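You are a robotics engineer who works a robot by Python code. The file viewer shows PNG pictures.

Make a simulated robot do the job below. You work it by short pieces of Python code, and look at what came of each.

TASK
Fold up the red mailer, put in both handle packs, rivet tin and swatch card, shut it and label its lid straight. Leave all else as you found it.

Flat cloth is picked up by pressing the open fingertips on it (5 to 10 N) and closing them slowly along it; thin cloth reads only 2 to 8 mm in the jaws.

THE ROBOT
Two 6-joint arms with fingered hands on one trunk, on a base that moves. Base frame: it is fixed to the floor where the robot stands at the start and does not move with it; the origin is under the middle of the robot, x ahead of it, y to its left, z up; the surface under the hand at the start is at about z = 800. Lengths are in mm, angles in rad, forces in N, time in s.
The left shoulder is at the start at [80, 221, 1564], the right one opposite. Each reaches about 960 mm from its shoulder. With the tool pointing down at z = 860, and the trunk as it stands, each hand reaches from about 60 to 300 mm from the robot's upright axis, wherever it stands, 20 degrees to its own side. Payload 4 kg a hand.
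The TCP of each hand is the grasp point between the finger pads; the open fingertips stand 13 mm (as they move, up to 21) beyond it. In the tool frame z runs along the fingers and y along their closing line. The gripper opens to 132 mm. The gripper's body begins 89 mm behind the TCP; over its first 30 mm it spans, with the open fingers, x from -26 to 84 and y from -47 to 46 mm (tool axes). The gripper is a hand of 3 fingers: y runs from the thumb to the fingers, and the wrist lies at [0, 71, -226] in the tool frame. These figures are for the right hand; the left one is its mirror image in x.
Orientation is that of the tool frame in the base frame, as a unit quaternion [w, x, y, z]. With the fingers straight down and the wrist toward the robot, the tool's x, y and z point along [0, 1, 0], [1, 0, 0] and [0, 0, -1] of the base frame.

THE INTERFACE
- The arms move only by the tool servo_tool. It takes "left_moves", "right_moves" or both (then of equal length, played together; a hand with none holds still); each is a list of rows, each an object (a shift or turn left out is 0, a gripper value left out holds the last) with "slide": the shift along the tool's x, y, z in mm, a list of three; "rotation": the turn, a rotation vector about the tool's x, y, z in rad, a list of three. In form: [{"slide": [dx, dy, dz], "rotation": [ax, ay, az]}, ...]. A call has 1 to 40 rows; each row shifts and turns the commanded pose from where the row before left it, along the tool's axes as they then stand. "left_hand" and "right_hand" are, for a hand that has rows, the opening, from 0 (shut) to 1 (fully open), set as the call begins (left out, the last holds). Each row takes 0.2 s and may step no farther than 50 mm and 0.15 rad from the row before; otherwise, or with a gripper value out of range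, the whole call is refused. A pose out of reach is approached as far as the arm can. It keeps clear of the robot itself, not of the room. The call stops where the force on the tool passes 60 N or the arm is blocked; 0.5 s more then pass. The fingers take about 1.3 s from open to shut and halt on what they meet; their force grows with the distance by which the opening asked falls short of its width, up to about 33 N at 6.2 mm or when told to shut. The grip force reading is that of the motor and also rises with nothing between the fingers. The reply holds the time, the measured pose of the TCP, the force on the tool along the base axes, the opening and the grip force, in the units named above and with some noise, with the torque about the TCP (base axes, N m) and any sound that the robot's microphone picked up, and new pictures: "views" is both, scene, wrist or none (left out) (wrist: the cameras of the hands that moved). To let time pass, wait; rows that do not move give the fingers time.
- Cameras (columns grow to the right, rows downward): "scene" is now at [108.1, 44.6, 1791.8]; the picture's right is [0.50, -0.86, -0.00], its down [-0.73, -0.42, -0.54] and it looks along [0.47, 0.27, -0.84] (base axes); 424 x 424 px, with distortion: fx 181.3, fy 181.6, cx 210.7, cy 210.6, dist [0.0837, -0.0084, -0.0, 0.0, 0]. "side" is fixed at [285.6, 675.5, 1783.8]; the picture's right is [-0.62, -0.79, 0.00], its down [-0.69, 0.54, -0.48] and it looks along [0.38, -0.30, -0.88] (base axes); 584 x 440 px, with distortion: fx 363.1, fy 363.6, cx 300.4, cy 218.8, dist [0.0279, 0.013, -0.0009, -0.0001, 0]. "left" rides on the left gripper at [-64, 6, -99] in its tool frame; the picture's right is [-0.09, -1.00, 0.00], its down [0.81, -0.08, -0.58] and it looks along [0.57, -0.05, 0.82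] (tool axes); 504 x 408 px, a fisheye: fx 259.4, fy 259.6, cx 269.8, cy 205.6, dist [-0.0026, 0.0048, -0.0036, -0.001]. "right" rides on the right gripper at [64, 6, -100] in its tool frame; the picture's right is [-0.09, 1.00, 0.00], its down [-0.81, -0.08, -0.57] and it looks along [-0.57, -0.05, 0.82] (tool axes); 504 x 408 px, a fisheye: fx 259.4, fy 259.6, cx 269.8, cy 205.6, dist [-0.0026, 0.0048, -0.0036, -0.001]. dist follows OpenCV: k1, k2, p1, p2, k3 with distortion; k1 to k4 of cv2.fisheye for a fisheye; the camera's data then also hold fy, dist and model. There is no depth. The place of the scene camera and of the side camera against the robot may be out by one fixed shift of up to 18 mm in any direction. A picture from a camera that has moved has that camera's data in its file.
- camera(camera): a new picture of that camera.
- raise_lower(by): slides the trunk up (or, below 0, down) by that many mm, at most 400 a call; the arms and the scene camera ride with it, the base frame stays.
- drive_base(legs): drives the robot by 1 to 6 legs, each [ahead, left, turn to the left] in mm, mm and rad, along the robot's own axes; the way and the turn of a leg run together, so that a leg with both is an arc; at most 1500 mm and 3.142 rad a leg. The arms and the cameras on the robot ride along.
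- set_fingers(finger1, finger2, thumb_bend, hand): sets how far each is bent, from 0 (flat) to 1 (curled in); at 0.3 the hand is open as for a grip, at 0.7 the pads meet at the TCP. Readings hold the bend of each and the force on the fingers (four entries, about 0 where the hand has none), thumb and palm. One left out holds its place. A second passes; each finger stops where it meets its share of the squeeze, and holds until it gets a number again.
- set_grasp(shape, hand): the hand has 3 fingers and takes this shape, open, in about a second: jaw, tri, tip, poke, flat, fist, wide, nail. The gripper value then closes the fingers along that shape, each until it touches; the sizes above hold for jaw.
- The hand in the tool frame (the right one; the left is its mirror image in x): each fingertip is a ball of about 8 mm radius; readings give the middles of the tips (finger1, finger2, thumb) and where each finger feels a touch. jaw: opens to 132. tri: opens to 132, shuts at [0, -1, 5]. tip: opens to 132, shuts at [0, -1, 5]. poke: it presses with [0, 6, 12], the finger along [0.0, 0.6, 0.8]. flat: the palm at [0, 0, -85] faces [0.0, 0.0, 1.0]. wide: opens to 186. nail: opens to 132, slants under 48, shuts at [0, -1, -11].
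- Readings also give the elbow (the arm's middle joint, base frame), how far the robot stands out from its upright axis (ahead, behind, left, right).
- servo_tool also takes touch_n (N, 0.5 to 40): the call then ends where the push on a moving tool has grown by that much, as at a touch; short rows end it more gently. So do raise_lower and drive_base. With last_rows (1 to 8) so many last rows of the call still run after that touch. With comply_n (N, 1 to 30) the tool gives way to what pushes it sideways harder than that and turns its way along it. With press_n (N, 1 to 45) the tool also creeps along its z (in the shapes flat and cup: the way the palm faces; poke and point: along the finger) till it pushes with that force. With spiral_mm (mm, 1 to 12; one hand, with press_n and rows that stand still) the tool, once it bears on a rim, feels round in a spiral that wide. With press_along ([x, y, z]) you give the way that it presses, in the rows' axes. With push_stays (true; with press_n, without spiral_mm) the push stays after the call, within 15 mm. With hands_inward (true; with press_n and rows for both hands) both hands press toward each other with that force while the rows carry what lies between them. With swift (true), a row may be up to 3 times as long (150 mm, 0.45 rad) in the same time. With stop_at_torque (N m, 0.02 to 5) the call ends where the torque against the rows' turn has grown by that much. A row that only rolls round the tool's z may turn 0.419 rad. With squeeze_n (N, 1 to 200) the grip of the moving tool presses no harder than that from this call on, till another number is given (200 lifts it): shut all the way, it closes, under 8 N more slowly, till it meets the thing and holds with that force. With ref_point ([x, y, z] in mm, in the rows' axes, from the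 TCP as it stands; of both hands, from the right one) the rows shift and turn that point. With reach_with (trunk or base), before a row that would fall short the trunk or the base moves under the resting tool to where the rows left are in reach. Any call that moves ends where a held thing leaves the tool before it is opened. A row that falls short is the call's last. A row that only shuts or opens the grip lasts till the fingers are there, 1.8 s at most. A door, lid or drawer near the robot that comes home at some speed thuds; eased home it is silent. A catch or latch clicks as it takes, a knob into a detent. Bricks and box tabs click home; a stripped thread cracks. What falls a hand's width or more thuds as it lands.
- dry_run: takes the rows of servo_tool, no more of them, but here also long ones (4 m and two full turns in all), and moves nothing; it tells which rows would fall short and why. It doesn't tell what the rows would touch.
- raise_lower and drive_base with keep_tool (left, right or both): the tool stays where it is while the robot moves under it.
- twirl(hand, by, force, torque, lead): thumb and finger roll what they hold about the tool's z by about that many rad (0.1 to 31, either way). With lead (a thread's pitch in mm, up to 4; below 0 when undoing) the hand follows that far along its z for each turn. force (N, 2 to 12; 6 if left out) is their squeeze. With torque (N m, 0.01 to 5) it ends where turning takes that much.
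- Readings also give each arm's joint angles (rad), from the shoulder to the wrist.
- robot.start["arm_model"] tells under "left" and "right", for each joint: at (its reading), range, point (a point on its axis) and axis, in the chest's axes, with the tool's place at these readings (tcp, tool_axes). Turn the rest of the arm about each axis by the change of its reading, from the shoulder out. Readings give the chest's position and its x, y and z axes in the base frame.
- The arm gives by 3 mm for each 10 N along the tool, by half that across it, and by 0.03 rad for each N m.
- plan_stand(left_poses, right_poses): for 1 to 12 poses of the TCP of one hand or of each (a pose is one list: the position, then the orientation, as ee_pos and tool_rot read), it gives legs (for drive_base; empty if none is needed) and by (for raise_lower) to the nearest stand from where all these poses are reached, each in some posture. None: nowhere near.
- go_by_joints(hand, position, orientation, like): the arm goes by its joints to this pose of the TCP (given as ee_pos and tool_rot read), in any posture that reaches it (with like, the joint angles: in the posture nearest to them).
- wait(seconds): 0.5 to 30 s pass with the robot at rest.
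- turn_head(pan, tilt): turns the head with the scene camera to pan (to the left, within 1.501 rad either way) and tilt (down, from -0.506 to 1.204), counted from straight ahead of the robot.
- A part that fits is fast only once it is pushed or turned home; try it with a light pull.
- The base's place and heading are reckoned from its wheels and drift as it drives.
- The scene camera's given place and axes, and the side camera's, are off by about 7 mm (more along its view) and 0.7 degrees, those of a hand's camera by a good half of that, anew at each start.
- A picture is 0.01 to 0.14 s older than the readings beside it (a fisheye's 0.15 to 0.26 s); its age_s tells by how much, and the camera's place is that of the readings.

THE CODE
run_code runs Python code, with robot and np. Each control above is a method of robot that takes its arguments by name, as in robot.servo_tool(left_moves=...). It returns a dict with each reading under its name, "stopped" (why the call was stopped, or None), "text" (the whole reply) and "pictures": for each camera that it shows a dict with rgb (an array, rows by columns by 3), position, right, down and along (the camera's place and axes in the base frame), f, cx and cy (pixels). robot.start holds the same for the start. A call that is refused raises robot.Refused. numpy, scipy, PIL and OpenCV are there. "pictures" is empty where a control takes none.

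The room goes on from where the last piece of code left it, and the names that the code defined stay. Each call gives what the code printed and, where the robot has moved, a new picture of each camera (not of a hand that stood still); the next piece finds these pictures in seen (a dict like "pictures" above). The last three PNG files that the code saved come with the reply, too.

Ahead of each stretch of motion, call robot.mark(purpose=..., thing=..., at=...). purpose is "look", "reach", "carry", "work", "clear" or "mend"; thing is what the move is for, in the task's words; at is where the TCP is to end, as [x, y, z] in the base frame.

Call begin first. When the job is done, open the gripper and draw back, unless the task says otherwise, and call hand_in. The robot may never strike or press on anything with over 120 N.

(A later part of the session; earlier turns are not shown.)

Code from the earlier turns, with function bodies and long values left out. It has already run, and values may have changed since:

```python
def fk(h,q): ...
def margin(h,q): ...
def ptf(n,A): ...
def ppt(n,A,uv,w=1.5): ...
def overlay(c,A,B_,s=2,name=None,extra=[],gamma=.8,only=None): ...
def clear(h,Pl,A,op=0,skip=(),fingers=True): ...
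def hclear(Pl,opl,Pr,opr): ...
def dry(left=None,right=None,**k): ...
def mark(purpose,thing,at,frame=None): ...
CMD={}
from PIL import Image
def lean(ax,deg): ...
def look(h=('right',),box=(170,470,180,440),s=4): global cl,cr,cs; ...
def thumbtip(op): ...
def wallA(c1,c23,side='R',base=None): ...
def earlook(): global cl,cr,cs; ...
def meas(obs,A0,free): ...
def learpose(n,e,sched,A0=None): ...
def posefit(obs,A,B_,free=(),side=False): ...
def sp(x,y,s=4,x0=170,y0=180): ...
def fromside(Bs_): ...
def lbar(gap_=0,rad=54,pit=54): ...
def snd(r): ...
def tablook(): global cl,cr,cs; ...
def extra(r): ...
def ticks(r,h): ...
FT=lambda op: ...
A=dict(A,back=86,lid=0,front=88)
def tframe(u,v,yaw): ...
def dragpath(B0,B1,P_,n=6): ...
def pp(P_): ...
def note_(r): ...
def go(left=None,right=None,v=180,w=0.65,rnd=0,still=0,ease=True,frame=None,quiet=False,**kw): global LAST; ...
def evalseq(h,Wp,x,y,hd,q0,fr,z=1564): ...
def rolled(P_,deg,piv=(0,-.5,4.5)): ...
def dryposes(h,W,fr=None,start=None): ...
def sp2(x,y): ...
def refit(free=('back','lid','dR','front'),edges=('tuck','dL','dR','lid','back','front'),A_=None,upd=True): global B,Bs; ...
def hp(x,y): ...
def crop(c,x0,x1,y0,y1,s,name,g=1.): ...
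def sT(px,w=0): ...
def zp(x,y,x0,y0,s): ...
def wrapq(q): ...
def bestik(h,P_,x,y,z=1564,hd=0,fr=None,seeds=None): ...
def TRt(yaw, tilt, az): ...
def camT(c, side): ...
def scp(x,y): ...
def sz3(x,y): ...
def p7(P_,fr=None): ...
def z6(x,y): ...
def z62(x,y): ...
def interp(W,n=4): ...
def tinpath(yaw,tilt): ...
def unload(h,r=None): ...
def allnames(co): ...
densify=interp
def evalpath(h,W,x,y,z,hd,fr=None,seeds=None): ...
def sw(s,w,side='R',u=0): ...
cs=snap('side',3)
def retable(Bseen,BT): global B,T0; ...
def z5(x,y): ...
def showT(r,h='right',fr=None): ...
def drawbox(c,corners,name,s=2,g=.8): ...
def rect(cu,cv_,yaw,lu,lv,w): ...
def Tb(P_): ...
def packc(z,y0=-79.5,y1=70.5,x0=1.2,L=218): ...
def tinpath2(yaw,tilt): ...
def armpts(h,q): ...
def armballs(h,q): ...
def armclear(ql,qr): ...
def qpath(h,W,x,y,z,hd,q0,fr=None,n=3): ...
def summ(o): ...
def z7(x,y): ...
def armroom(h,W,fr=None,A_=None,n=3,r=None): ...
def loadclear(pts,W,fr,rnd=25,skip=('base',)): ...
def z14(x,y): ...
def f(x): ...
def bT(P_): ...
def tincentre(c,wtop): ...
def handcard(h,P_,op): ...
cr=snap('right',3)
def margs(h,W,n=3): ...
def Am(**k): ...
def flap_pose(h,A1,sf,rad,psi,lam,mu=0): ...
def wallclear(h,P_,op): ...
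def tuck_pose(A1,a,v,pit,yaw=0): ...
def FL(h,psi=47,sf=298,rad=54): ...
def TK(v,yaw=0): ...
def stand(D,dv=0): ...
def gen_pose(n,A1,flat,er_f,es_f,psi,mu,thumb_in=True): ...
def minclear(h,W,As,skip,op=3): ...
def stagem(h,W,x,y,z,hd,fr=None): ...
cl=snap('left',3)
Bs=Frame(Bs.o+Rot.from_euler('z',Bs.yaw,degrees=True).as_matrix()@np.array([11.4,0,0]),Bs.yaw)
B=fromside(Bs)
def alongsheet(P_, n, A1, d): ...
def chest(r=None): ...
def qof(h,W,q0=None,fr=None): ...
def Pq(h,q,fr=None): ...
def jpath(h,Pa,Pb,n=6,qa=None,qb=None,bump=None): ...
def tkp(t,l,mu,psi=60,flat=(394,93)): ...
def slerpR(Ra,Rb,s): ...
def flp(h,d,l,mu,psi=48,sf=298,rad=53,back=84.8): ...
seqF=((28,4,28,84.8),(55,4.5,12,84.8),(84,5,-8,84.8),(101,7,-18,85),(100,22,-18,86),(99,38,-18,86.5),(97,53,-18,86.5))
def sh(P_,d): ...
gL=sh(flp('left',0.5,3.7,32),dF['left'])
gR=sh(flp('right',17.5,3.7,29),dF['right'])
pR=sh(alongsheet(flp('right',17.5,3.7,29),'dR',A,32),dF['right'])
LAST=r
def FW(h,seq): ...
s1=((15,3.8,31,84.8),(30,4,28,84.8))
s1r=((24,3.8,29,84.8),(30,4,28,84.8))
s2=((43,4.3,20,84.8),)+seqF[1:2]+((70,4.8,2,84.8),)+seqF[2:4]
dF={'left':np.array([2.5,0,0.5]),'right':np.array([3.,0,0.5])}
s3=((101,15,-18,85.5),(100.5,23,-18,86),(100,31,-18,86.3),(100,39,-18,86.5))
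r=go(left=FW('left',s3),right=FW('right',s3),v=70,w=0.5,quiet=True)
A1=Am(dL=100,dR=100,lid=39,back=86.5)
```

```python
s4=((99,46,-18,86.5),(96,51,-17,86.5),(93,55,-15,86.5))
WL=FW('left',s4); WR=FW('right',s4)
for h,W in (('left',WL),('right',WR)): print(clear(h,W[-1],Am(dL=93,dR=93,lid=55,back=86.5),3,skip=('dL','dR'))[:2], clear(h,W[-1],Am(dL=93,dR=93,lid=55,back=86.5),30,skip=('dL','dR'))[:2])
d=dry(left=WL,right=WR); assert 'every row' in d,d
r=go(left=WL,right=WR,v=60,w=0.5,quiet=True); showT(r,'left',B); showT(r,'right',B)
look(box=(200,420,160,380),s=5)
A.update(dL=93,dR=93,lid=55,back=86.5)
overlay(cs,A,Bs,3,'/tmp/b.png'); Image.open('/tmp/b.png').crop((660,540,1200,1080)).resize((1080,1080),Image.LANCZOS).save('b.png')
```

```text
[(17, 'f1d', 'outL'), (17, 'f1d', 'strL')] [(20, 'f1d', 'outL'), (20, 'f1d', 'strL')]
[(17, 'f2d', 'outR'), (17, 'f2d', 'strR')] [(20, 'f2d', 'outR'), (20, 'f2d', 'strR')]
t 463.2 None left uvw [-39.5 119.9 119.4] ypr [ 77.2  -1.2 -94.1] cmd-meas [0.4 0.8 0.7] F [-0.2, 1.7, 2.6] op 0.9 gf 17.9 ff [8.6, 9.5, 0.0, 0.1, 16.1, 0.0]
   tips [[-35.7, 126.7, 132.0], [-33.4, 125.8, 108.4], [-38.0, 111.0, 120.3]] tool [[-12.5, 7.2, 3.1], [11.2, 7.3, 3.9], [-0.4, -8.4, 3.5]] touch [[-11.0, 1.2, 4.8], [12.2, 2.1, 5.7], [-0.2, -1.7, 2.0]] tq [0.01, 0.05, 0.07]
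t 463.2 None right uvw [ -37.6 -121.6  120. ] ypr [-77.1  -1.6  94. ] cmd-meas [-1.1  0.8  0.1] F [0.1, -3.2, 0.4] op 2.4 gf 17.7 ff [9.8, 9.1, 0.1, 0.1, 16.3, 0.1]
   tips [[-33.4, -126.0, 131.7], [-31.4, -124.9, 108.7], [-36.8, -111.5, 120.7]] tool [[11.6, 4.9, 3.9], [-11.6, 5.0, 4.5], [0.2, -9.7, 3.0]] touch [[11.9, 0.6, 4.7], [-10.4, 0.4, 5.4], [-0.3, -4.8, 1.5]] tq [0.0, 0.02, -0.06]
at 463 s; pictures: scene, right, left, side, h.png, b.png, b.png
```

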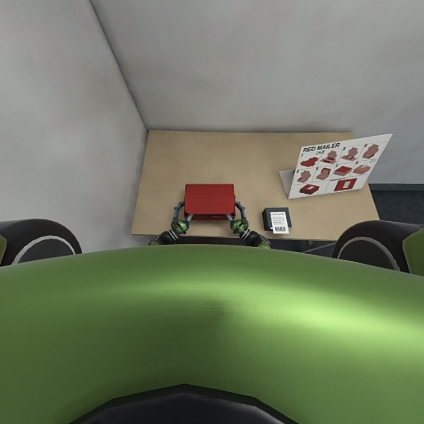

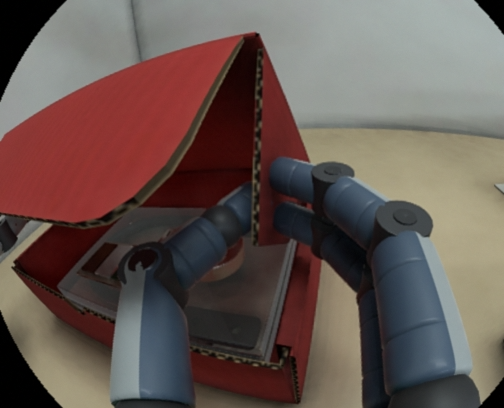

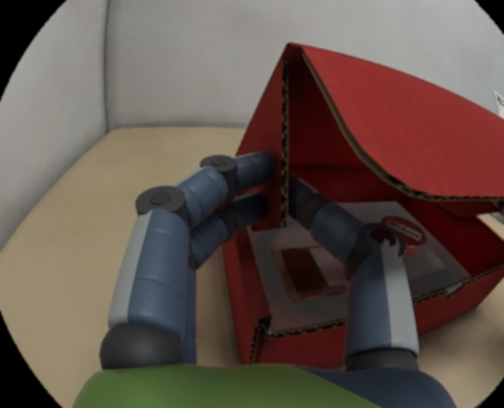

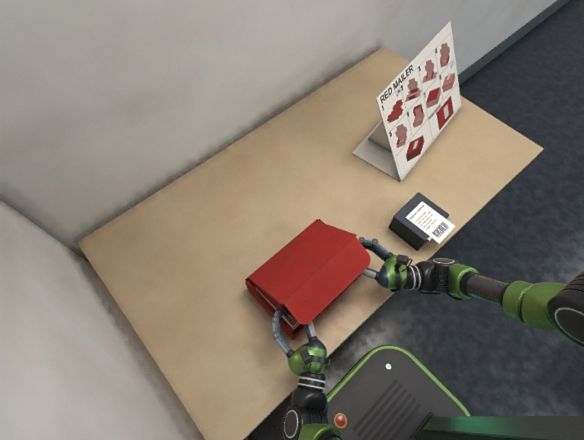

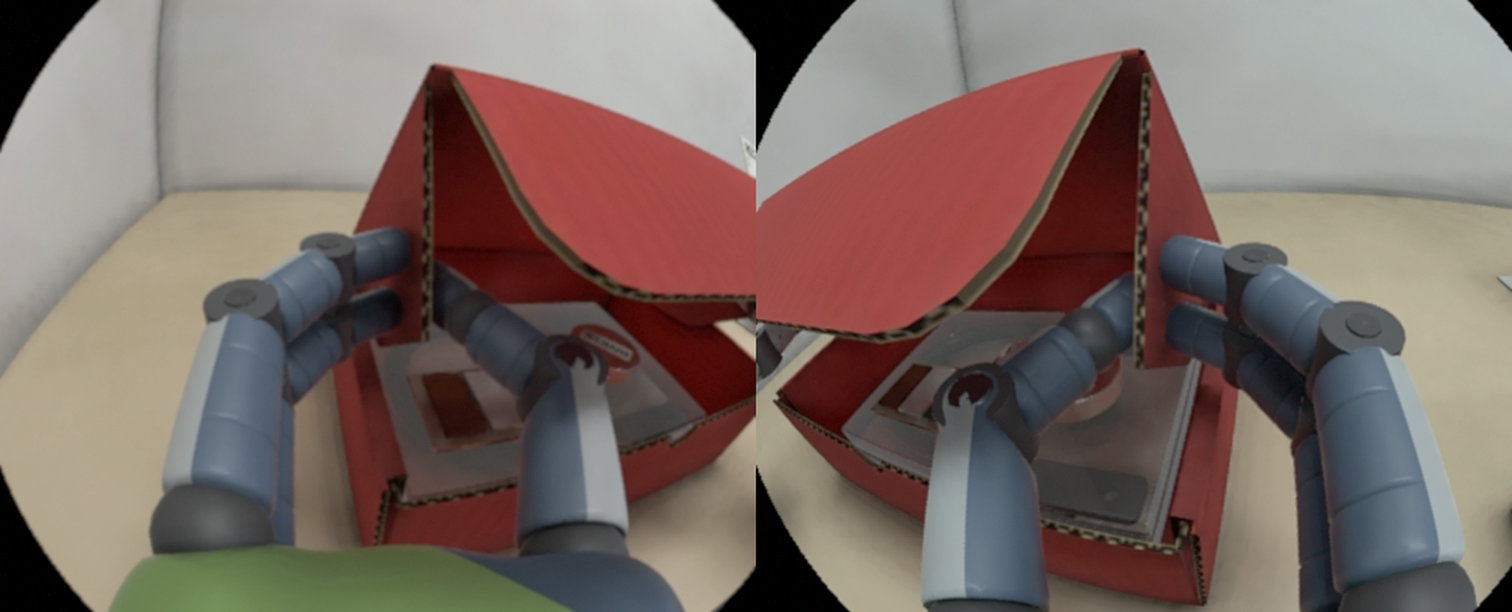

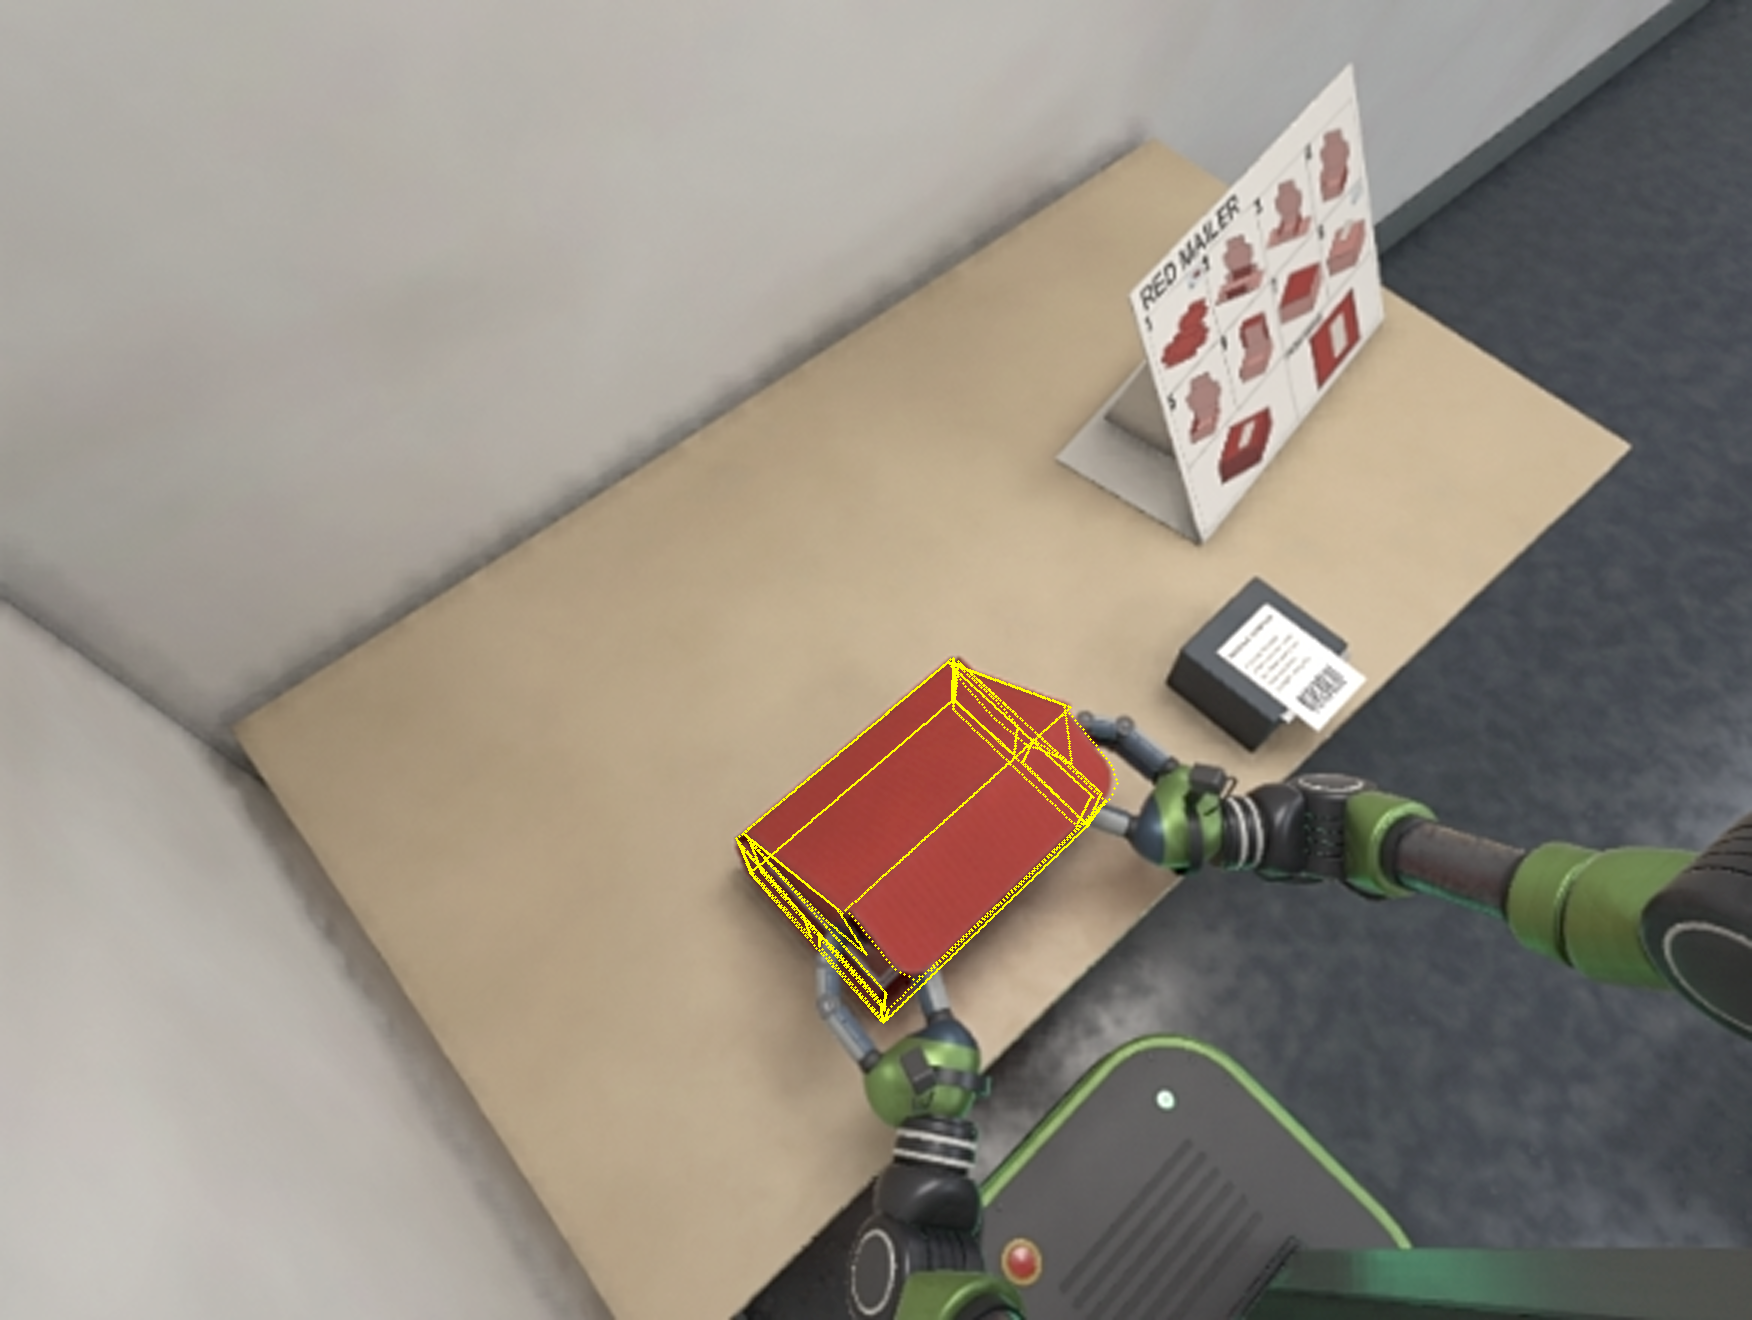

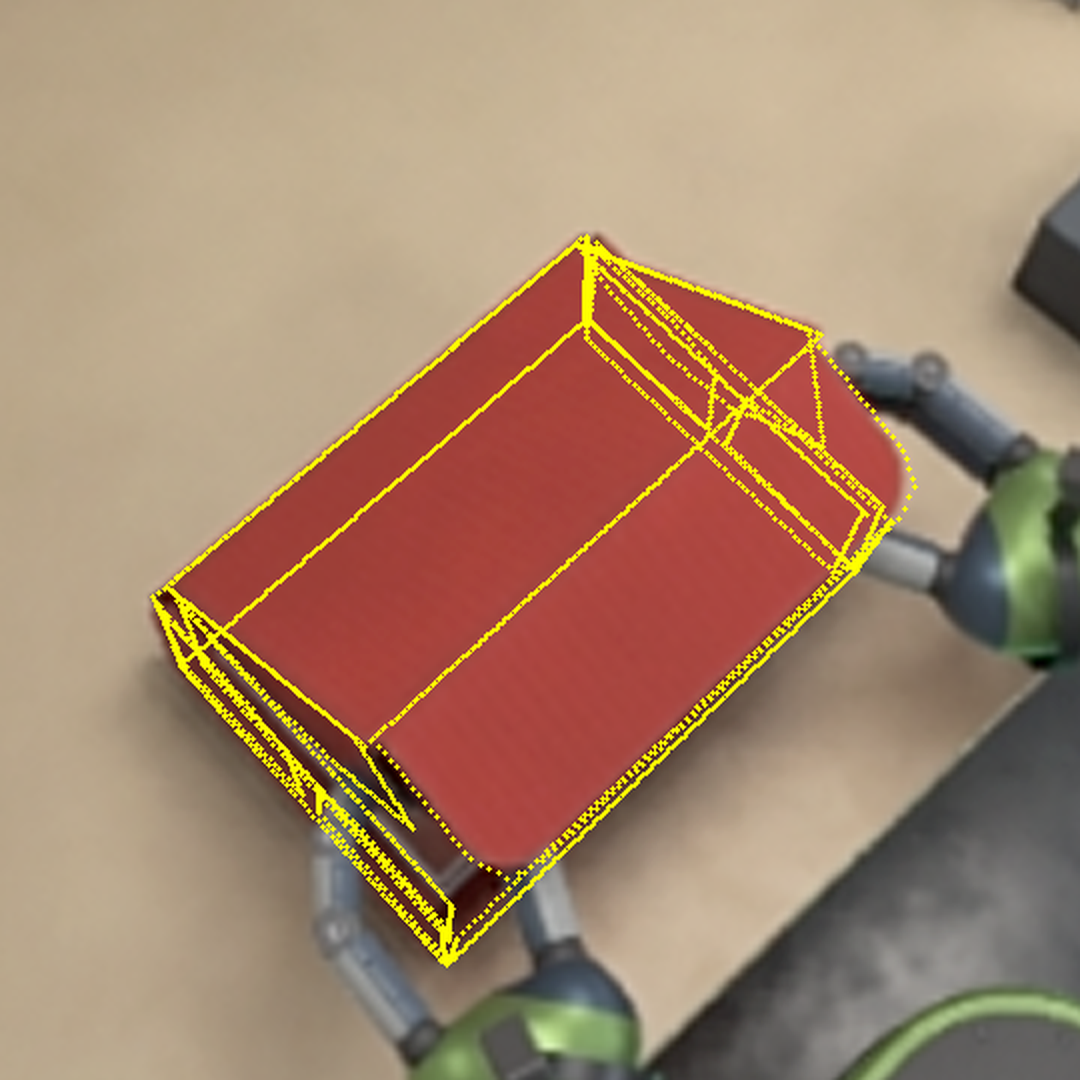

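```python
def Rzy(z,y):
    z=np.array(z,float); z/=np.linalg.norm(z); y=np.array(y,float); y-=z*(y@z); y/=np.linalg.norm(y); return np.c_[np.cross(y,z),y,z]
def lidang(al,back=86.5): return 180-back-al
def lid_push(al,gap=0,s=320,v=45,R=None,back=86.5):
    A1=Am(lid=lidang(al,back),back=back); Rf,t=ptf('lid',A1); nout=-Rf[:,2]
    pt=ppt('lid',A1,np.array([[s,v]]),0)[0]
    tip=np.array([12,8,5.])
    return (pt+nout*(8.7+gap)-R@tip,R)
RL=lambda el: Rzy((np.cos(np.radians(el)),-0.12,-np.sin(np.radians(el))),(0,1,0))
PLc=B.inv(CMD['left'])
top=lid_push(38.5,3,R=RL(72))
WL=[(np.array([-80,127,122.]),PLc[1]),(np.array([-92,178,138.]),slerpR(PLc[1],top[1],0.25)),(np.array([-66,182,200.]),slerpR(PLc[1],top[1],0.65)),(np.array([-22,115,216.]),slerpR(PLc[1],top[1],0.95)),(top[0]+[8,8,16],top[1]),top]
o=armroom('left',[PLc]+WL,B); print([round(float(margin('left',x[0])[0]),2) for x in o])
PRc=B.inv(CMD['right'])
for P_ in densify([PLc]+WL,3): print(P_[0].round(0),clear('left',P_,A,24)[:2])
print(clear('left',top,A,0)[:3])
for al in (27,17,0):
    P_=lid_push(al,R=RL(72)); print(al,P_[0].round(0),clear('left',P_,Am(lid=lidang(al),tuck=90),0)[:3])
o=armroom('left',[PLc]+WL+[lid_push(a,R=RL(72)) for a in (27,17,0)],B); print(np.round(o[-1][0],2))
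print(dry(left=WL+[lid_push(a,R=RL(72)) for a in (27,17,0)])[:200])
```

```text
IK ((0.56, 3), -31) box (90, 'tuck') card 558 arms 129 wall 83
[0.71, 0.7, 0.68, 0.65, 0.66, 0.63, 0.58, 0.64, 0.64, 0.59, 0.56, 0.56, 0.58, 0.61, 0.64, 0.67, 0.69, 0.71, 0.72]
[-39. 121. 120.] [(10, 'f1d', 'dL'), (19, 'f1d', 'outL')]
[-53. 123. 121.] [(8, 'thd', 'dL'), (20, 'f1d', 'outL')]
[-66. 125. 121.] [(9, 'thd', 'dL'), (21, 'f1d', 'outL')]
[-80. 127. 122.] [(17, 'thd', 'dL'), (23, 'f1d', 'outL')]
[-84. 144. 127.] [(19, 'thd', 'dL'), (22, 'thm', 'tuck')]
[-88. 161. 133.] [(21, 'thm', 'tuck'), (30, 'thd', 'dL')]
[-92. 178. 138.] [(29, 'thm', 'tuck'), (45, 'thd', 'dL')]
[-83. 179. 159.] [(22, 'thm', 'tuck'), (44, 'thd', 'dL')]
[-75. 181. 179.] [(27, 'thm', 'tuck'), (42, 'thd', 'lid')]
[-66. 182. 200.] [(36, 'thd', 'tuck'), (38, 'thd', 'lid')]
[-51. 160. 205.] [(15, 'thd', 'lid'), (17, 'thd', 'tuck')]
[-37. 137. 211.] [(10, 'thd', 'lid'), (10, 'thd', 'tuck')]
[-22. 115. 216.] [(12, 'f1d', 'lid'), (14, 'f1d', 'dL')]
[-13.  92. 214.] [(12, 'f1d', 'lid'), (13, 'f1d', 'tuck')]
[ -5.  69. 213.] [(16, 'f1d', 'lid'), (20, 'f1d', 'tuck')]
[  4.  46. 211.] [(20, 'f1d', 'lid'), (27, 'f1d', 'tuck')]
[  1.  43. 205.] [(15, 'f1d', 'lid'), (22, 'f1d', 'tuck')]
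[ -1.  40. 200.] [(9, 'f1d', 'lid'), (18, 'f1m', 'tuck')]
[ -4.  38. 195.] [(3, 'f1d', 'lid'), (13, 'f1m', 'tuck')]
[(4, 'f1d', 'lid'), (13, 'f1m', 'tuck')]
27 [-24.  38. 168.] [(1, 'f1d', 'lid'), (13, 'f1m', 'tuck')]
17 [-35.  38. 145.] [(1, 'f1d', 'lid'), (15, 'f1d', 'tuck')]
0 [-44.  38. 102.] [(1, 'f1d', 'lid'), (16, 'f1d', 'tuck')]
IK ((0.56, 3), -31) box (41, 'tuck') card 558 arms 84 wall 83
[-0.3 -0.2  0.   1.6  0.8 -1.1  1.4]
left hand would fall short: row 5, 6, 7, 8, 9, 10, 11, 12, 13, 14 (row 5: the arm would meet the robot's body; short by 13.0 mm and 0.122 rad; another posture of the arm reaches the last pose; with re
at 463 s; pictures: scene, side
```

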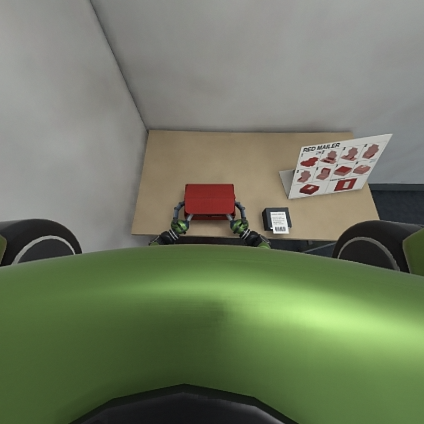

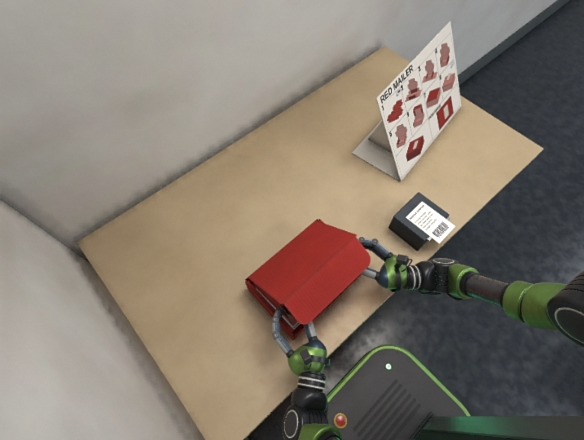

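```python
def hs(h,az,el,roll=0):
    # handshake: fingers point away, turned inward by az, down by el; fingers on the outer side
    sg=1 if h=='right' else -1
    z=np.array([np.cos(np.radians(az))*np.cos(np.radians(el)),sg*np.sin(np.radians(az))*np.cos(np.radians(el)),-np.sin(np.radians(el))])
    y=np.array([np.sin(np.radians(az)),-sg*np.cos(np.radians(az)),0]); R=Rzy(z,y)
    return lean(z,roll*sg)@R
def elb(h,W):
    ch,hd,Rz=chest(); o=qpath(h,W,ch[0],ch[1],ch[2],hd,LAST[h+'_joint angles'],B,2); out=[]
    for x in o:
        e=fk(h,x[0])[2][3]; out.append(round(float(max(e[0]+30,abs(e[1])-200))))
    return out
print(PLc[1].round(2),hs('left',13,-4).round(2))
top=lid_push(38.5,3,R=RL(72))
WL=[(np.array([-74,128,120.]),hs('left',26,-2)),(np.array([-72,172,130.]),hs('left',30,10)),(np.array([-35,182,180.]),hs('left',32,42)),(np.array([-5,125,218.]),slerpR(hs('left',32,42),top[1],0.8)),(top[0]+[7,12,15],top[1]),top]
o=armroom('left',[PLc]+WL,B); print(elb('left',[PLc]+WL))
for P_ in densify([PLc]+WL,3): print(P_[0].round(0),clear('left',P_,A,24)[:2])
print(dry(left=WL+[lid_push(a,R=RL(72)) for a in (27,17,0)])[:200])
```

```text
[[ 0.1  0.2  1. ]
 [-0.   1.  -0.2]
 [-1.  -0.   0.1]] [[ 0.1  0.2  1. ]
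 [-0.   1.  -0.2]
 [-1.   0.   0.1]]
IK ((0.27, 5), 46) box (90, 'tuck') card 558 arms 129 wall 31
[75, 73, 76, 66, 65, 46, 58, 58, 85, 96, 112, 109, 107]
[-39. 121. 120.] [(10, 'f1d', 'dL'), (19, 'f1d', 'outL')]
[-51. 123. 120.] [(7, 'thd', 'dL'), (19, 'f1d', 'outL')]
[-62. 126. 120.] [(7, 'thd', 'dL'), (20, 'f1d', 'outL')]
[-74. 128. 120.] [(14, 'thd', 'dL'), (21, 'f1d', 'outL')]
[-73. 143. 123.] [(13, 'thd', 'dL'), (28, 'thm', 'tuck')]
[-73. 157. 127.] [(20, 'thd', 'dL'), (30, 'thm', 'tuck')]
[-72. 172. 130.] [(31, 'thd', 'dL'), (31, 'wrist', 'wallL')]
[-60. 175. 147.] [(27, 'thm', 'tuck'), (30, 'thd', 'dL')]
[-47. 179. 163.] [(27, 'thm', 'tuck'), (30, 'thd', 'dL')]
[-35. 182. 180.] [(31, 'thd', 'lid'), (31, 'thm', 'tuck')]
[-25. 163. 193.] [(9, 'thd', 'lid'), (11, 'thd', 'dL')]
[-15. 144. 205.] [(15, 'thd', 'dL'), (15, 'thd', 'lid')]
[ -5. 125. 218.] [(29, 'f1d', 'dL'), (29, 'f1d', 'lid')]
[ -2. 100. 215.] [(21, 'f1d', 'dL'), (21, 'f1d', 'lid')]
[  0.  75. 213.] [(20, 'f1d', 'lid'), (25, 'f1d', 'tuck')]
[  3.  50. 210.] [(19, 'f1d', 'lid'), (25, 'f1d', 'tuck')]
[  1.  46. 205.] [(14, 'f1d', 'lid'), (21, 'f1d', 'tuck')]
[ -2.  42. 200.] [(8, 'f1d', 'lid'), (17, 'f1m', 'tuck')]
[ -4.  38. 195.] [(3, 'f1d', 'lid'), (13, 'f1m', 'tuck')]
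every row is in reach
left fingertips at the last pose, as now bent (base frame): [[496.0, 478.0, 902.0], [474.0, 476.0, 895.0], [485.0, 462.0, 900.0]]
at 463 s; pictures: scene, side
```

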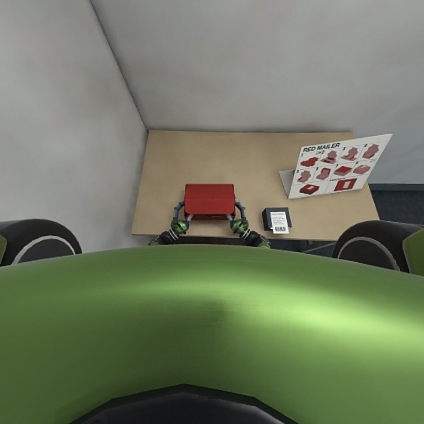

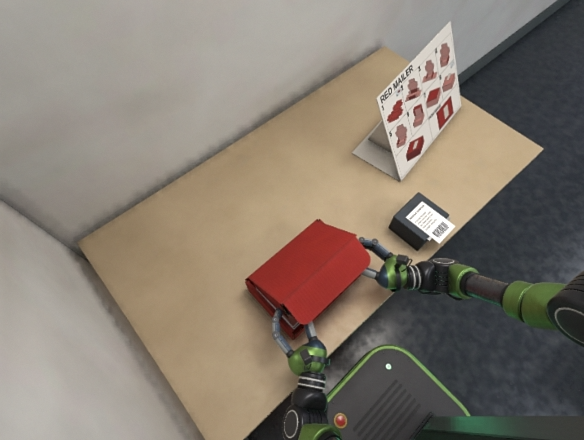

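```python
def tuck_push(al,phi,a,v,R,gap=0,back=86.5):
    A1=Am(lid=lidang(al,back),back=back,tuck=phi); Rf,t=ptf('tuck',A1); nout=-Rf[:,2]
    pt=ppt('tuck',A1,np.array([[343.5+a,v]]),0)[0]
    tip=np.array([-12,8,5.])
    return (pt+nout*(8.7+gap)-R@tip,R)
for az,el in ((35,0),(35,-6)):
    Rr=hs('right',az,el)
    st=((28,62,58,6),(28,75,54,0),(28,90,50,0),(27.5,105,46,0),(22,106,41,0),(17.5,105,35,0))
    WP=[tuck_push(al,ph,a,-70,Rr,g) for al,ph,a,g in st]
    WO=[(np.array([-76,-128,120.]),hs('right',24,-2)),(np.array([-135,-115,128.]),Rr),(np.array([-142,-85,150.]),Rr)]
    o=armroom('right',[PRc]+WO+WP,B); print(elb('right',[PRc]+WO+WP),np.round(o[-1][0],2))
    for P_ in densify([PRc]+WO,2): print(P_[0].round(0),clear('right',P_,A,20)[:3])
    for P_,(al,ph,a,g) in zip(WP,st): print(al,ph,P_[0].round(0),clear('right',P_,Am(lid=lidang(al),tuck=ph,dR=90),0)[:4],hclear(lid_push(al,R=RL(72)),0,P_,0))
    print(dry(right=WO+WP)[:200])
```

```text
IK ((0.22, 5), 7) box (89, 'tuck') card 305 arms 128 wall 550
[77, 70, 69, 56, 47, 28, 9, 7, 8, 18, 28, 35, 43, 50, 57, 62, 68, 72, 75] [ 0.2 -0.2  0.   0.9  1.6 -1.5 -0.8]
[ -39. -121.  120.] [(8, 'f2d', 'dR'), (18, 'f2d', 'outR')]
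[ -57. -124.  120.] [(4, 'thd', 'dR'), (19, 'f2d', 'outR')]
[ -76. -128.  120.] [(14, 'thd', 'dR'), (20, 'f2d', 'outR')]
[-106. -122.  124.] [(22, 'f2d', 'outR'), (22, 'f2d', 'strR')]
[-135. -115.  128.] [(22, 'f1d', 'tuck'), (35, 'f2d', 'front')]
[-138. -100.  139.] [(12, 'f1d', 'tuck'), (46, 'f2d', 'front')]
[-142.  -85.  150.] [(9, 'f1d', 'tuck'), (58, 'f2d', 'front')]
28 62 [-123.  -66.  156.] [(7, 'f2d', 'tuck'), (48, 'f1d', 'lid')] (98, 'thp', 'f1d')
28 75 [-110.  -66.  143.] [(1, 'f2d', 'tuck'), (36, 'f1d', 'lid')] (95, 'thp', 'f1d')
28 90 [-99. -66. 136.] [(1, 'f2d', 'tuck'), (26, 'f1d', 'lid')] (93, 'thm', 'f1d')
27.5 105 [-87. -66. 131.] [(1, 'f2d', 'tuck'), (18, 'f1d', 'lid')] (89, 'thm', 'f1d')
22 106 [-88. -66. 119.] [(1, 'f2d', 'tuck'), (12, 'f1d', 'lid')] (86, 'thm', 'f1d')
17.5 105 [-90. -66. 112.] [(1, 'f2d', 'tuck'), (6, 'f1d', 'lid')] (83, 'thm', 'f1d')
every row is in reach
right fingertips at the last pose, as now bent (base frame): [[452.0, 363.0, 927.0], [452.0, 363.0, 903.0], [442.0, 374.0, 915.0]]
IK ((0.18, 5), 27) box (90, 'tuck') card 299 arms 129 wall 560
[77, 70, 69, 68, 69, 48, 28, 27, 28, 39, 51, 59, 68, 75, 84, 91, 99, 104, 109] [ 0.2 -0.1  0.   0.7  1.7 -1.6 -1. ]
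[ -39. -121.  120.] [(8, 'f2d', 'dR'), (18, 'f2d', 'outR')]
[ -57. -124.  120.] [(4, 'thd', 'dR'), (19, 'f2d', 'outR')]
[ -76. -128.  120.] [(14, 'thd', 'dR'), (20, 'f2d', 'outR')]
[-106. -122.  124.] [(22, 'f2d', 'outR'), (22, 'f2d', 'strR')]
[-135. -115.  128.] [(22, 'f1d', 'tuck'), (35, 'f2d', 'front')]
[-138. -100.  139.] [(13, 'f1d', 'tuck'), (46, 'f2d', 'front')]
[-142.  -85.  150.] [(10, 'f1d', 'tuck'), (58, 'f2d', 'front')]
28 62 [-124.  -67.  156.] [(7, 'f2m', 'tuck'), (50, 'f1d', 'lid')] (100, 'thp', 'f1d')
28 75 [-111.  -67.  142.] [(1, 'f2d', 'tuck'), (37, 'wrist', 'disp')] (98, 'thm', 'f1d')
28 90 [-100.  -67.  135.] [(1, 'f2d', 'tuck'), (25, 'wrist', 'disp')] (95, 'thm', 'f1d')
27.5 105 [-88. -67. 131.] [(1, 'f2d', 'tuck'), (14, 'wrist', 'disp')] (91, 'thm', 'f1d')
22 106 [-89. -67. 119.] [(1, 'f2d', 'tuck'), (11, 'wrist', 'disp')] (88, 'thm', 'f1d')
17.5 105 [-91. -67. 111.] [(1, 'f2d', 'tuck'), (5, 'f2p', 'front')] (85, 'thm', 'f1d')
every row is in reach
right fingertips at the last pose, as now bent (base frame): [[450.0, 361.0, 926.0], [452.0, 363.0, 902.0], [441.0, 373.0, 914.0]]
at 463 s; pictures: scene, side
```

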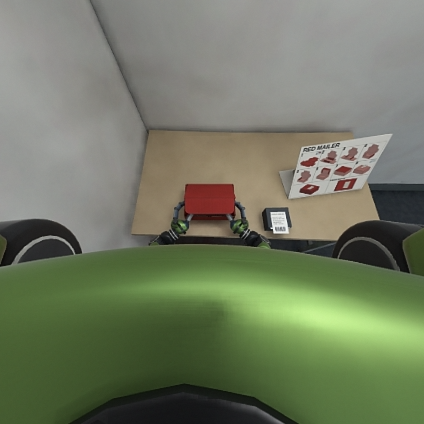

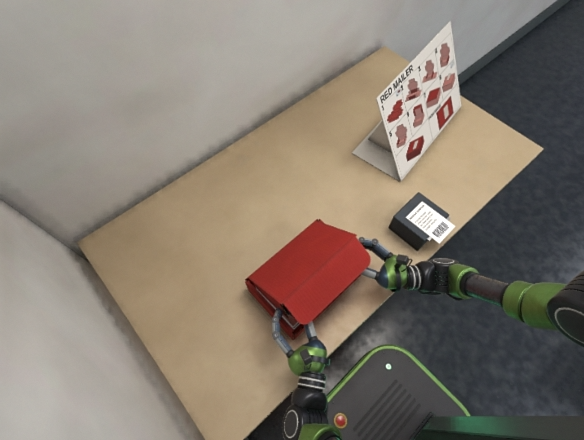

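```python
WL=[(np.array([-75,127,120.]),hs('left',24,-2)),(np.array([-73,170,130.]),hs('left',27,10)),(np.array([-38,184,192.]),hs('left',28,44))]
WL2=[(np.array([-5,125,220.]),slerpR(hs('left',28,44),top[1],0.8)),(top[0]+[7,12,15],top[1]),top]
print(min(clear('left',P_,A,24)[0] for P_ in densify(WL+WL2[:2],4)), elb('left',[PLc]+WL+WL2))
d=dry(left=WL+WL2); assert 'every row' in d,d
mark('reach','red mailer (lid)',top[0])
r=note_(robot.servo_tool(left_moves=[{}],left_hand=25/132))
r=go(left=WL[:2],v=130,w=0.7,rnd=15,quiet=True,ease=False)
r=go(left=WL[2:]+WL2,v=150,w=0.7,rnd=20,quiet=True,left_hand=2/132); showT(r,'left',B); showT(r,'right',B)
look(box=(200,420,160,380),s=5)
```

```text
(12, 'thd', 'dL') [75, 69, 68, 57, 55, 31, 46, 53, 85, 96, 112, 109, 107]
t 468.7 None left uvw [ -5.4  35.2 193.4] ypr [ 87.9  -6.3 -18.5] cmd-meas [1.5 2.4 1.3] F [-1.3, -0.4, -0.7] op 0.0 gf 18.0 ff [0.0, 0.0, 0.1, 0.0, 0.0, 0.1]
   tips [[7.4, 37.8, 193.1], [-15.6, 37.9, 184.9], [-5.2, 33.8, 191.6]] tool [[-12.0, 3.1, 4.0], [12.4, 3.2, 4.5], [0.4, -1.2, 2.0]] touch None tq [0.01, -0.02, 0.0]
t 468.7 None right uvw [ -37.8 -121.5  119.9] ypr [-77.2  -1.6  93.8] cmd-meas [-0.9  0.8  0.2] F [-1.0, -2.6, 1.9] op 2.5 gf 17.9 ff [8.3, 10.3, 0.0, 0.0, 16.5, 0.0]
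   tips [[-33.6, -126.0, 131.6], [-31.6, -124.9, 108.5], [-37.0, -111.4, 120.6]] tool [[11.6, 4.9, 3.9], [-11.6, 5.0, 4.5], [0.2, -9.7, 3.0]] touch [[10.6, 0.1, 4.9], [-12.0, -0.2, 5.2], [0.1, -4.0, 2.0]] tq [-0.01, 0.02, -0.11]
at 469 s; pictures: scene, left, side, s.png, h.png
```

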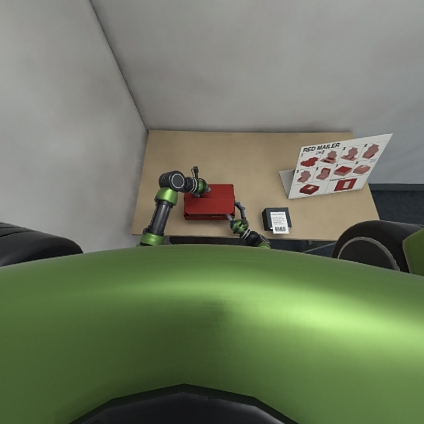

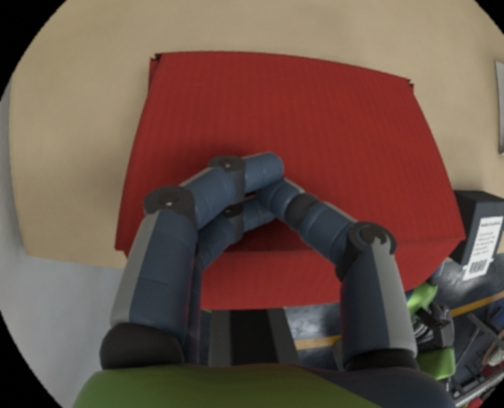

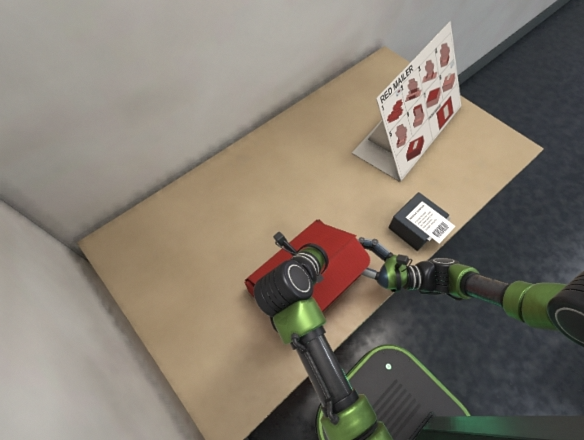

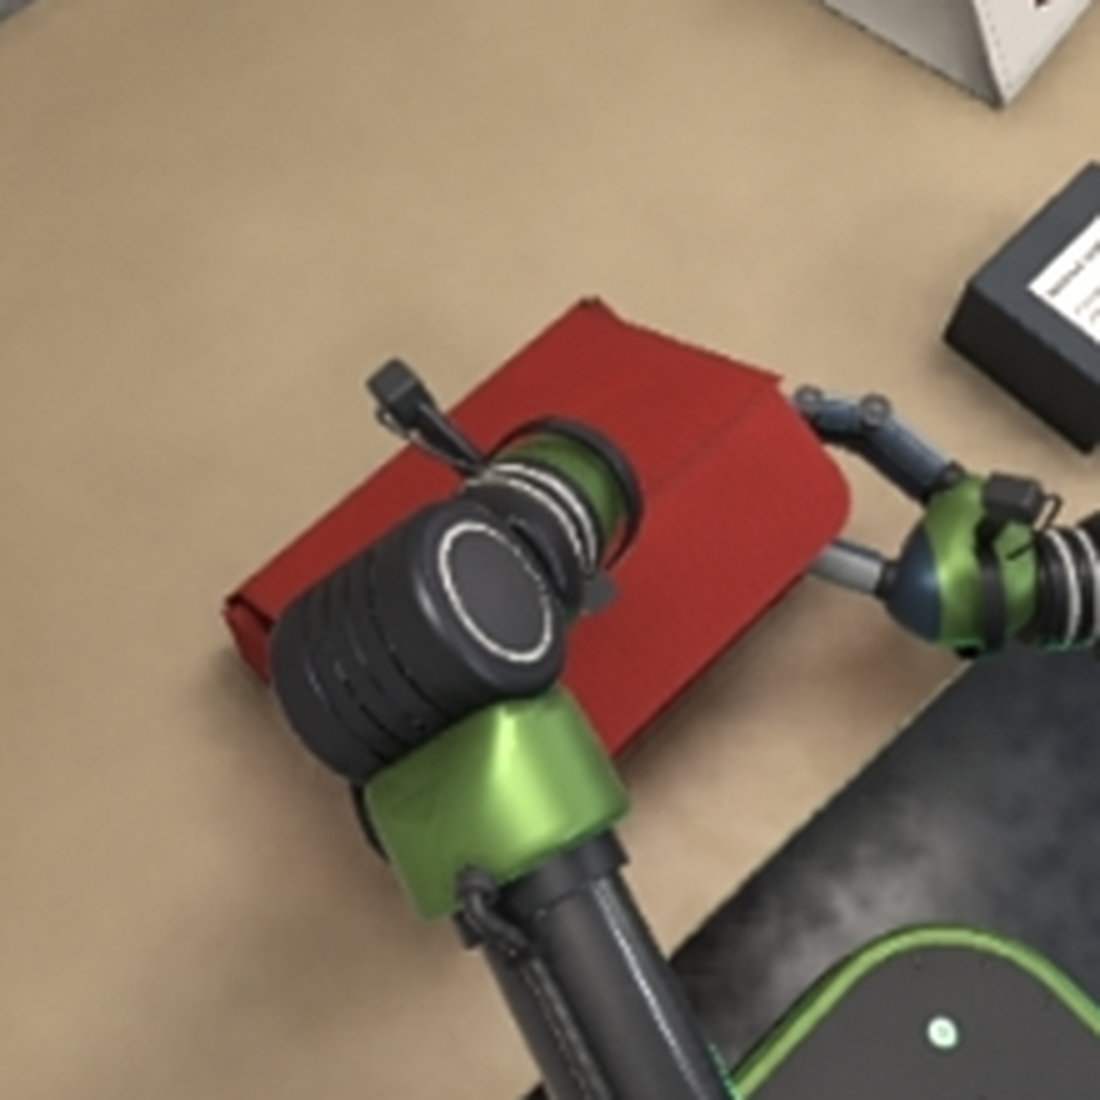

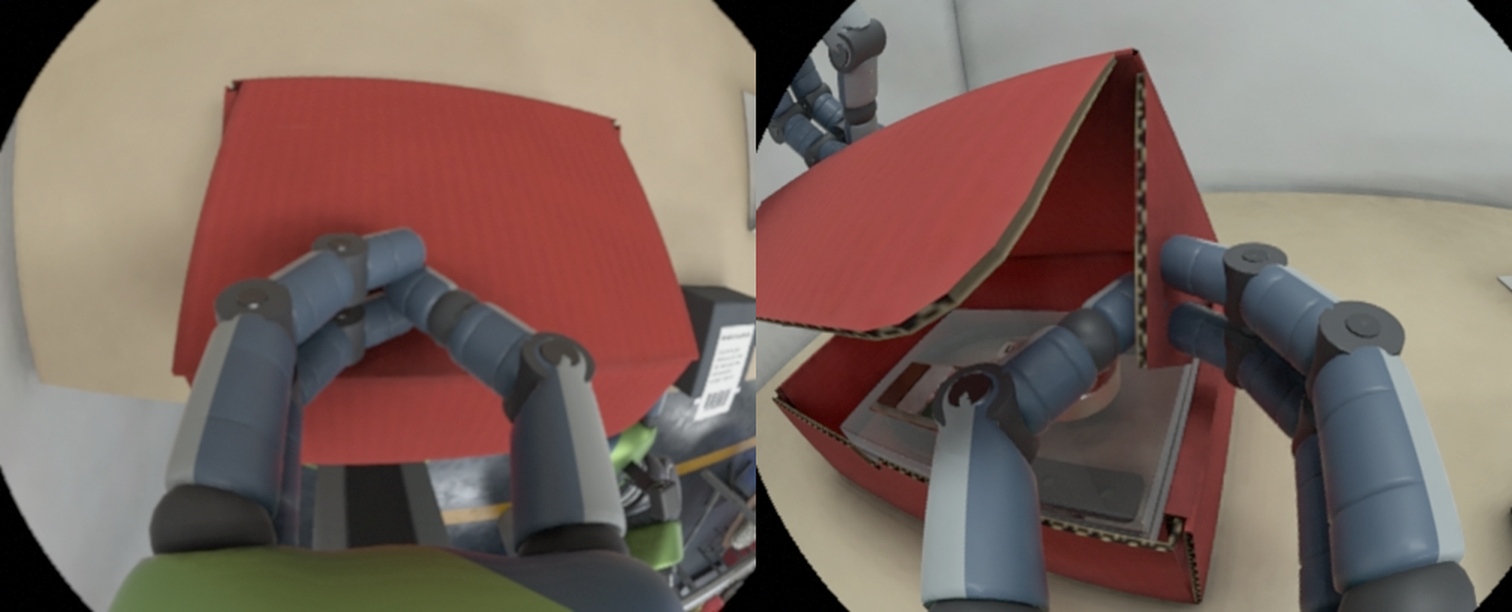

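```python
def tuck_push(al,phi,a,v,R,gap=0,back=86.5):
    A1=Am(lid=lidang(al,back),back=back,tuck=phi); Rf,t=ptf('tuck',A1); nout=-Rf[:,2]
    pt=ppt('tuck',A1,np.array([[343.5+a,v]]),0)[0]
    tip=np.array([-12,3,4.5])
    return (pt+nout*(8.7+gap)-R@tip,R)
Rr=hs('right',36,0)
st=((28,60,56,9),(28,75,54,0),(28,90,50,0),(27.5,105,46,0),(22,106,41,0),(17.5,105,36,0))
WP=[tuck_push(al,ph,a,-45,Rr,g) for al,ph,a,g in st]
WO=[(np.array([-76,-127,120.]),hs('right',24,-2)),(np.array([-128,-110,124.]),hs('right',35,-1)),(np.array([-146,-70,142.]),Rr)]
PRc=B.inv(CMD['right'])
o=armroom('right',[PRc]+WO+WP,B); print(elb('right',[PRc]+WO+WP))
for P_ in densify([PRc]+WO,2): print(P_[0].round(0),clear('right',P_,A,24)[:3])
for P_,(al,ph,a,g) in zip(WP,st): print(al,ph,P_[0].round(0),clear('right',P_,Am(lid=lidang(al),tuck=ph,dR=90),0,skip=('tuck','lid'))[:3])
for s,al in ((0.0,38.5),(0.33,35),(0.66,31.5),(1,28)):
    P_=(WO[2][0]*(1-s)+WP[0][0]*s,Rr); print(s,al,clear('right',P_,Am(lid=lidang(al),tuck=60,dR=90),0)[:1])
d=dry(right=WO+WP); print(d[:100])
```

```text
IK ((0.25, 5), 5) box (74, 'tuck') card 305 arms 89 wall 559
[77, 70, 68, 60, 54, 31, 8, 4, 13, 16, 29, 37, 45, 52, 60, 65, 71, 75, 79]
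[ -39. -121.  120.] [(10, 'f2d', 'dR'), (19, 'f2d', 'outR')]
[ -57. -124.  120.] [(7, 'thd', 'dR'), (20, 'f2d', 'outR')]
[ -76. -127.  120.] [(16, 'thd', 'dR'), (20, 'f2d', 'outR')]
[-102. -118.  122.] [(20, 'f2d', 'outR'), (20, 'f2d', 'strR')]
[-128. -110.  124.] [(21, 'f1d', 'tuck'), (28, 'f2d', 'front')]
[-137.  -90.  133.] [(11, 'f1d', 'tuck'), (40, 'f2d', 'front')]
[-146.  -70.  142.] [(13, 'f1d', 'tuck'), (52, 'f2d', 'front')]
28 60 [-120.  -45.  162.] [(63, 'f2m', 'front'), (67, 'f2p', 'dR')]
28 75 [-107.  -45.  143.] [(41, 'f2m', 'front'), (50, 'f2p', 'strR')]
28 90 [-95. -45. 136.] [(34, 'f2m', 'front'), (40, 'f2p', 'dR')]
27.5 105 [-83. -45. 131.] [(29, 'f2p', 'dR'), (29, 'f2p', 'front')]
22 106 [-85. -45. 119.] [(17, 'f2p', 'front'), (24, 'f2p', 'inR')]
17.5 105 [-87. -45. 111.] [(8, 'f2p', 'front'), (19, 'f2p', 'inR')]
0.0 38.5 [(19, 'f1d', 'tuck')]
0.33 35 [(9, 'f1d', 'tuck')]
0.66 31.5 [(-3, 'f2d', 'tuck')]
1 28 [(8, 'f2d', 'tuck')]
every row is in reach
right fingertips at the last pose, as now bent (base frame): [[454.0, 384.0, 9
at 469 s; pictures: scene, side
```

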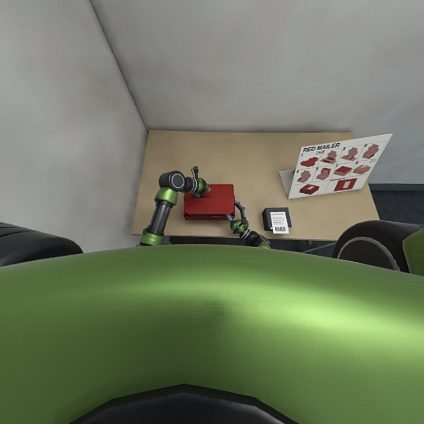

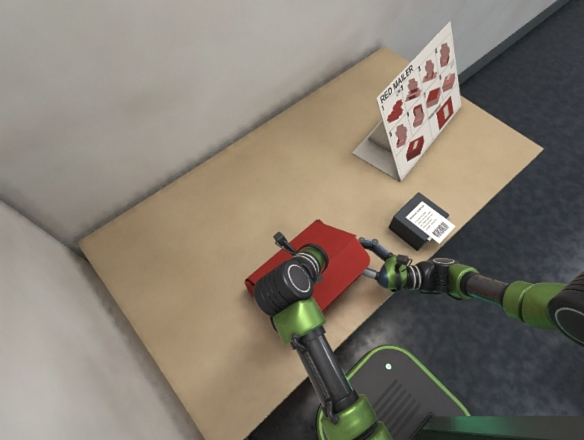

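```python
mark('reach','red mailer (tuck flap of the lid)',WP[1][0])
r=note_(robot.servo_tool(right_moves=[{}],right_hand=25/186))
r=go(right=WO[:2],v=130,w=0.7,rnd=15,quiet=True,ease=False); showT(r,'left',B)
WLd=[lid_push(a,R=RL(72)) for a in (38,33,28)]
r=go(left=WLd,right=[(np.array([-148,-85,138.]),Rr),(np.array([-146,-58,160.]),Rr),(np.array([-128,-47,164.]),Rr)],v=80,rnd=12,quiet=True,right_hand=2/186); showT(r,'left',B); showT(r,'right',B)
look(box=(200,420,160,380),s=5)
A.update(lid=lidang(28),dL=89,dR=89,tuck=60)
overlay(cr,A,B,2,'a.png')
```

```text
t 471.4 None left uvw [ -3.7  36.8 194.7] ypr [ 87.8  -6.3 -18.6] cmd-meas [-0.2  0.9  0. ] F [0.5, -0.1, 1.0] op 0.0 gf 17.7 ff [0.0, 0.0, 0.1, 0.0, 0.0, 0.1]
   tips [[9.1, 39.4, 194.4], [-13.9, 39.5, 186.2], [-3.5, 35.4, 192.9]] tool [[-12.0, 3.1, 4.0], [12.4, 3.2, 4.5], [0.4, -1.2, 2.0]] touch None tq [-0.01, 0.0, -0.01]
t 473.2 None left uvw [-22.2  37.4 170. ] ypr [ 87.8  -6.3 -18.6] cmd-meas [-0.1  0.3  0.6] F [0.9, -1.1, 2.0] op 0.0 gf 17.8 ff [0.1, 0.1, 0.1, 0.1, 0.0, 0.0]
   tips [[-9.4, 39.9, 169.7], [-31.8, 39.6, 162.2], [-22.0, 35.9, 168.2]] tool [[-12.0, 3.1, 4.0], [11.6, 2.7, 4.1], [0.4, -1.2, 2.0]] touch None tq [-0.05, 0.0, -0.01]
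t 473.2 None right uvw [-127.9  -46.3  163.6] ypr [-53.9  -0.4  90.1] cmd-meas [-0.1 -0.7  0.4] F [0.0, -0.5, 0.5] op 0.0 gf 18.1 ff [0.0, 0.0, 0.1, 0.1, 0.1, 0.0]
   tips [[-122.9, -45.0, 175.2], [-123.3, -45.5, 151.3], [-127.7, -42.4, 163.6]] tool [[11.6, 1.8, 4.8], [-12.3, 2.2, 4.1], [-0.1, -3.0, 2.4]] touch None tq [0.02, -0.02, -0.03]
at 473 s; pictures: scene, right, left, side, s.png, h.png, a.png
```

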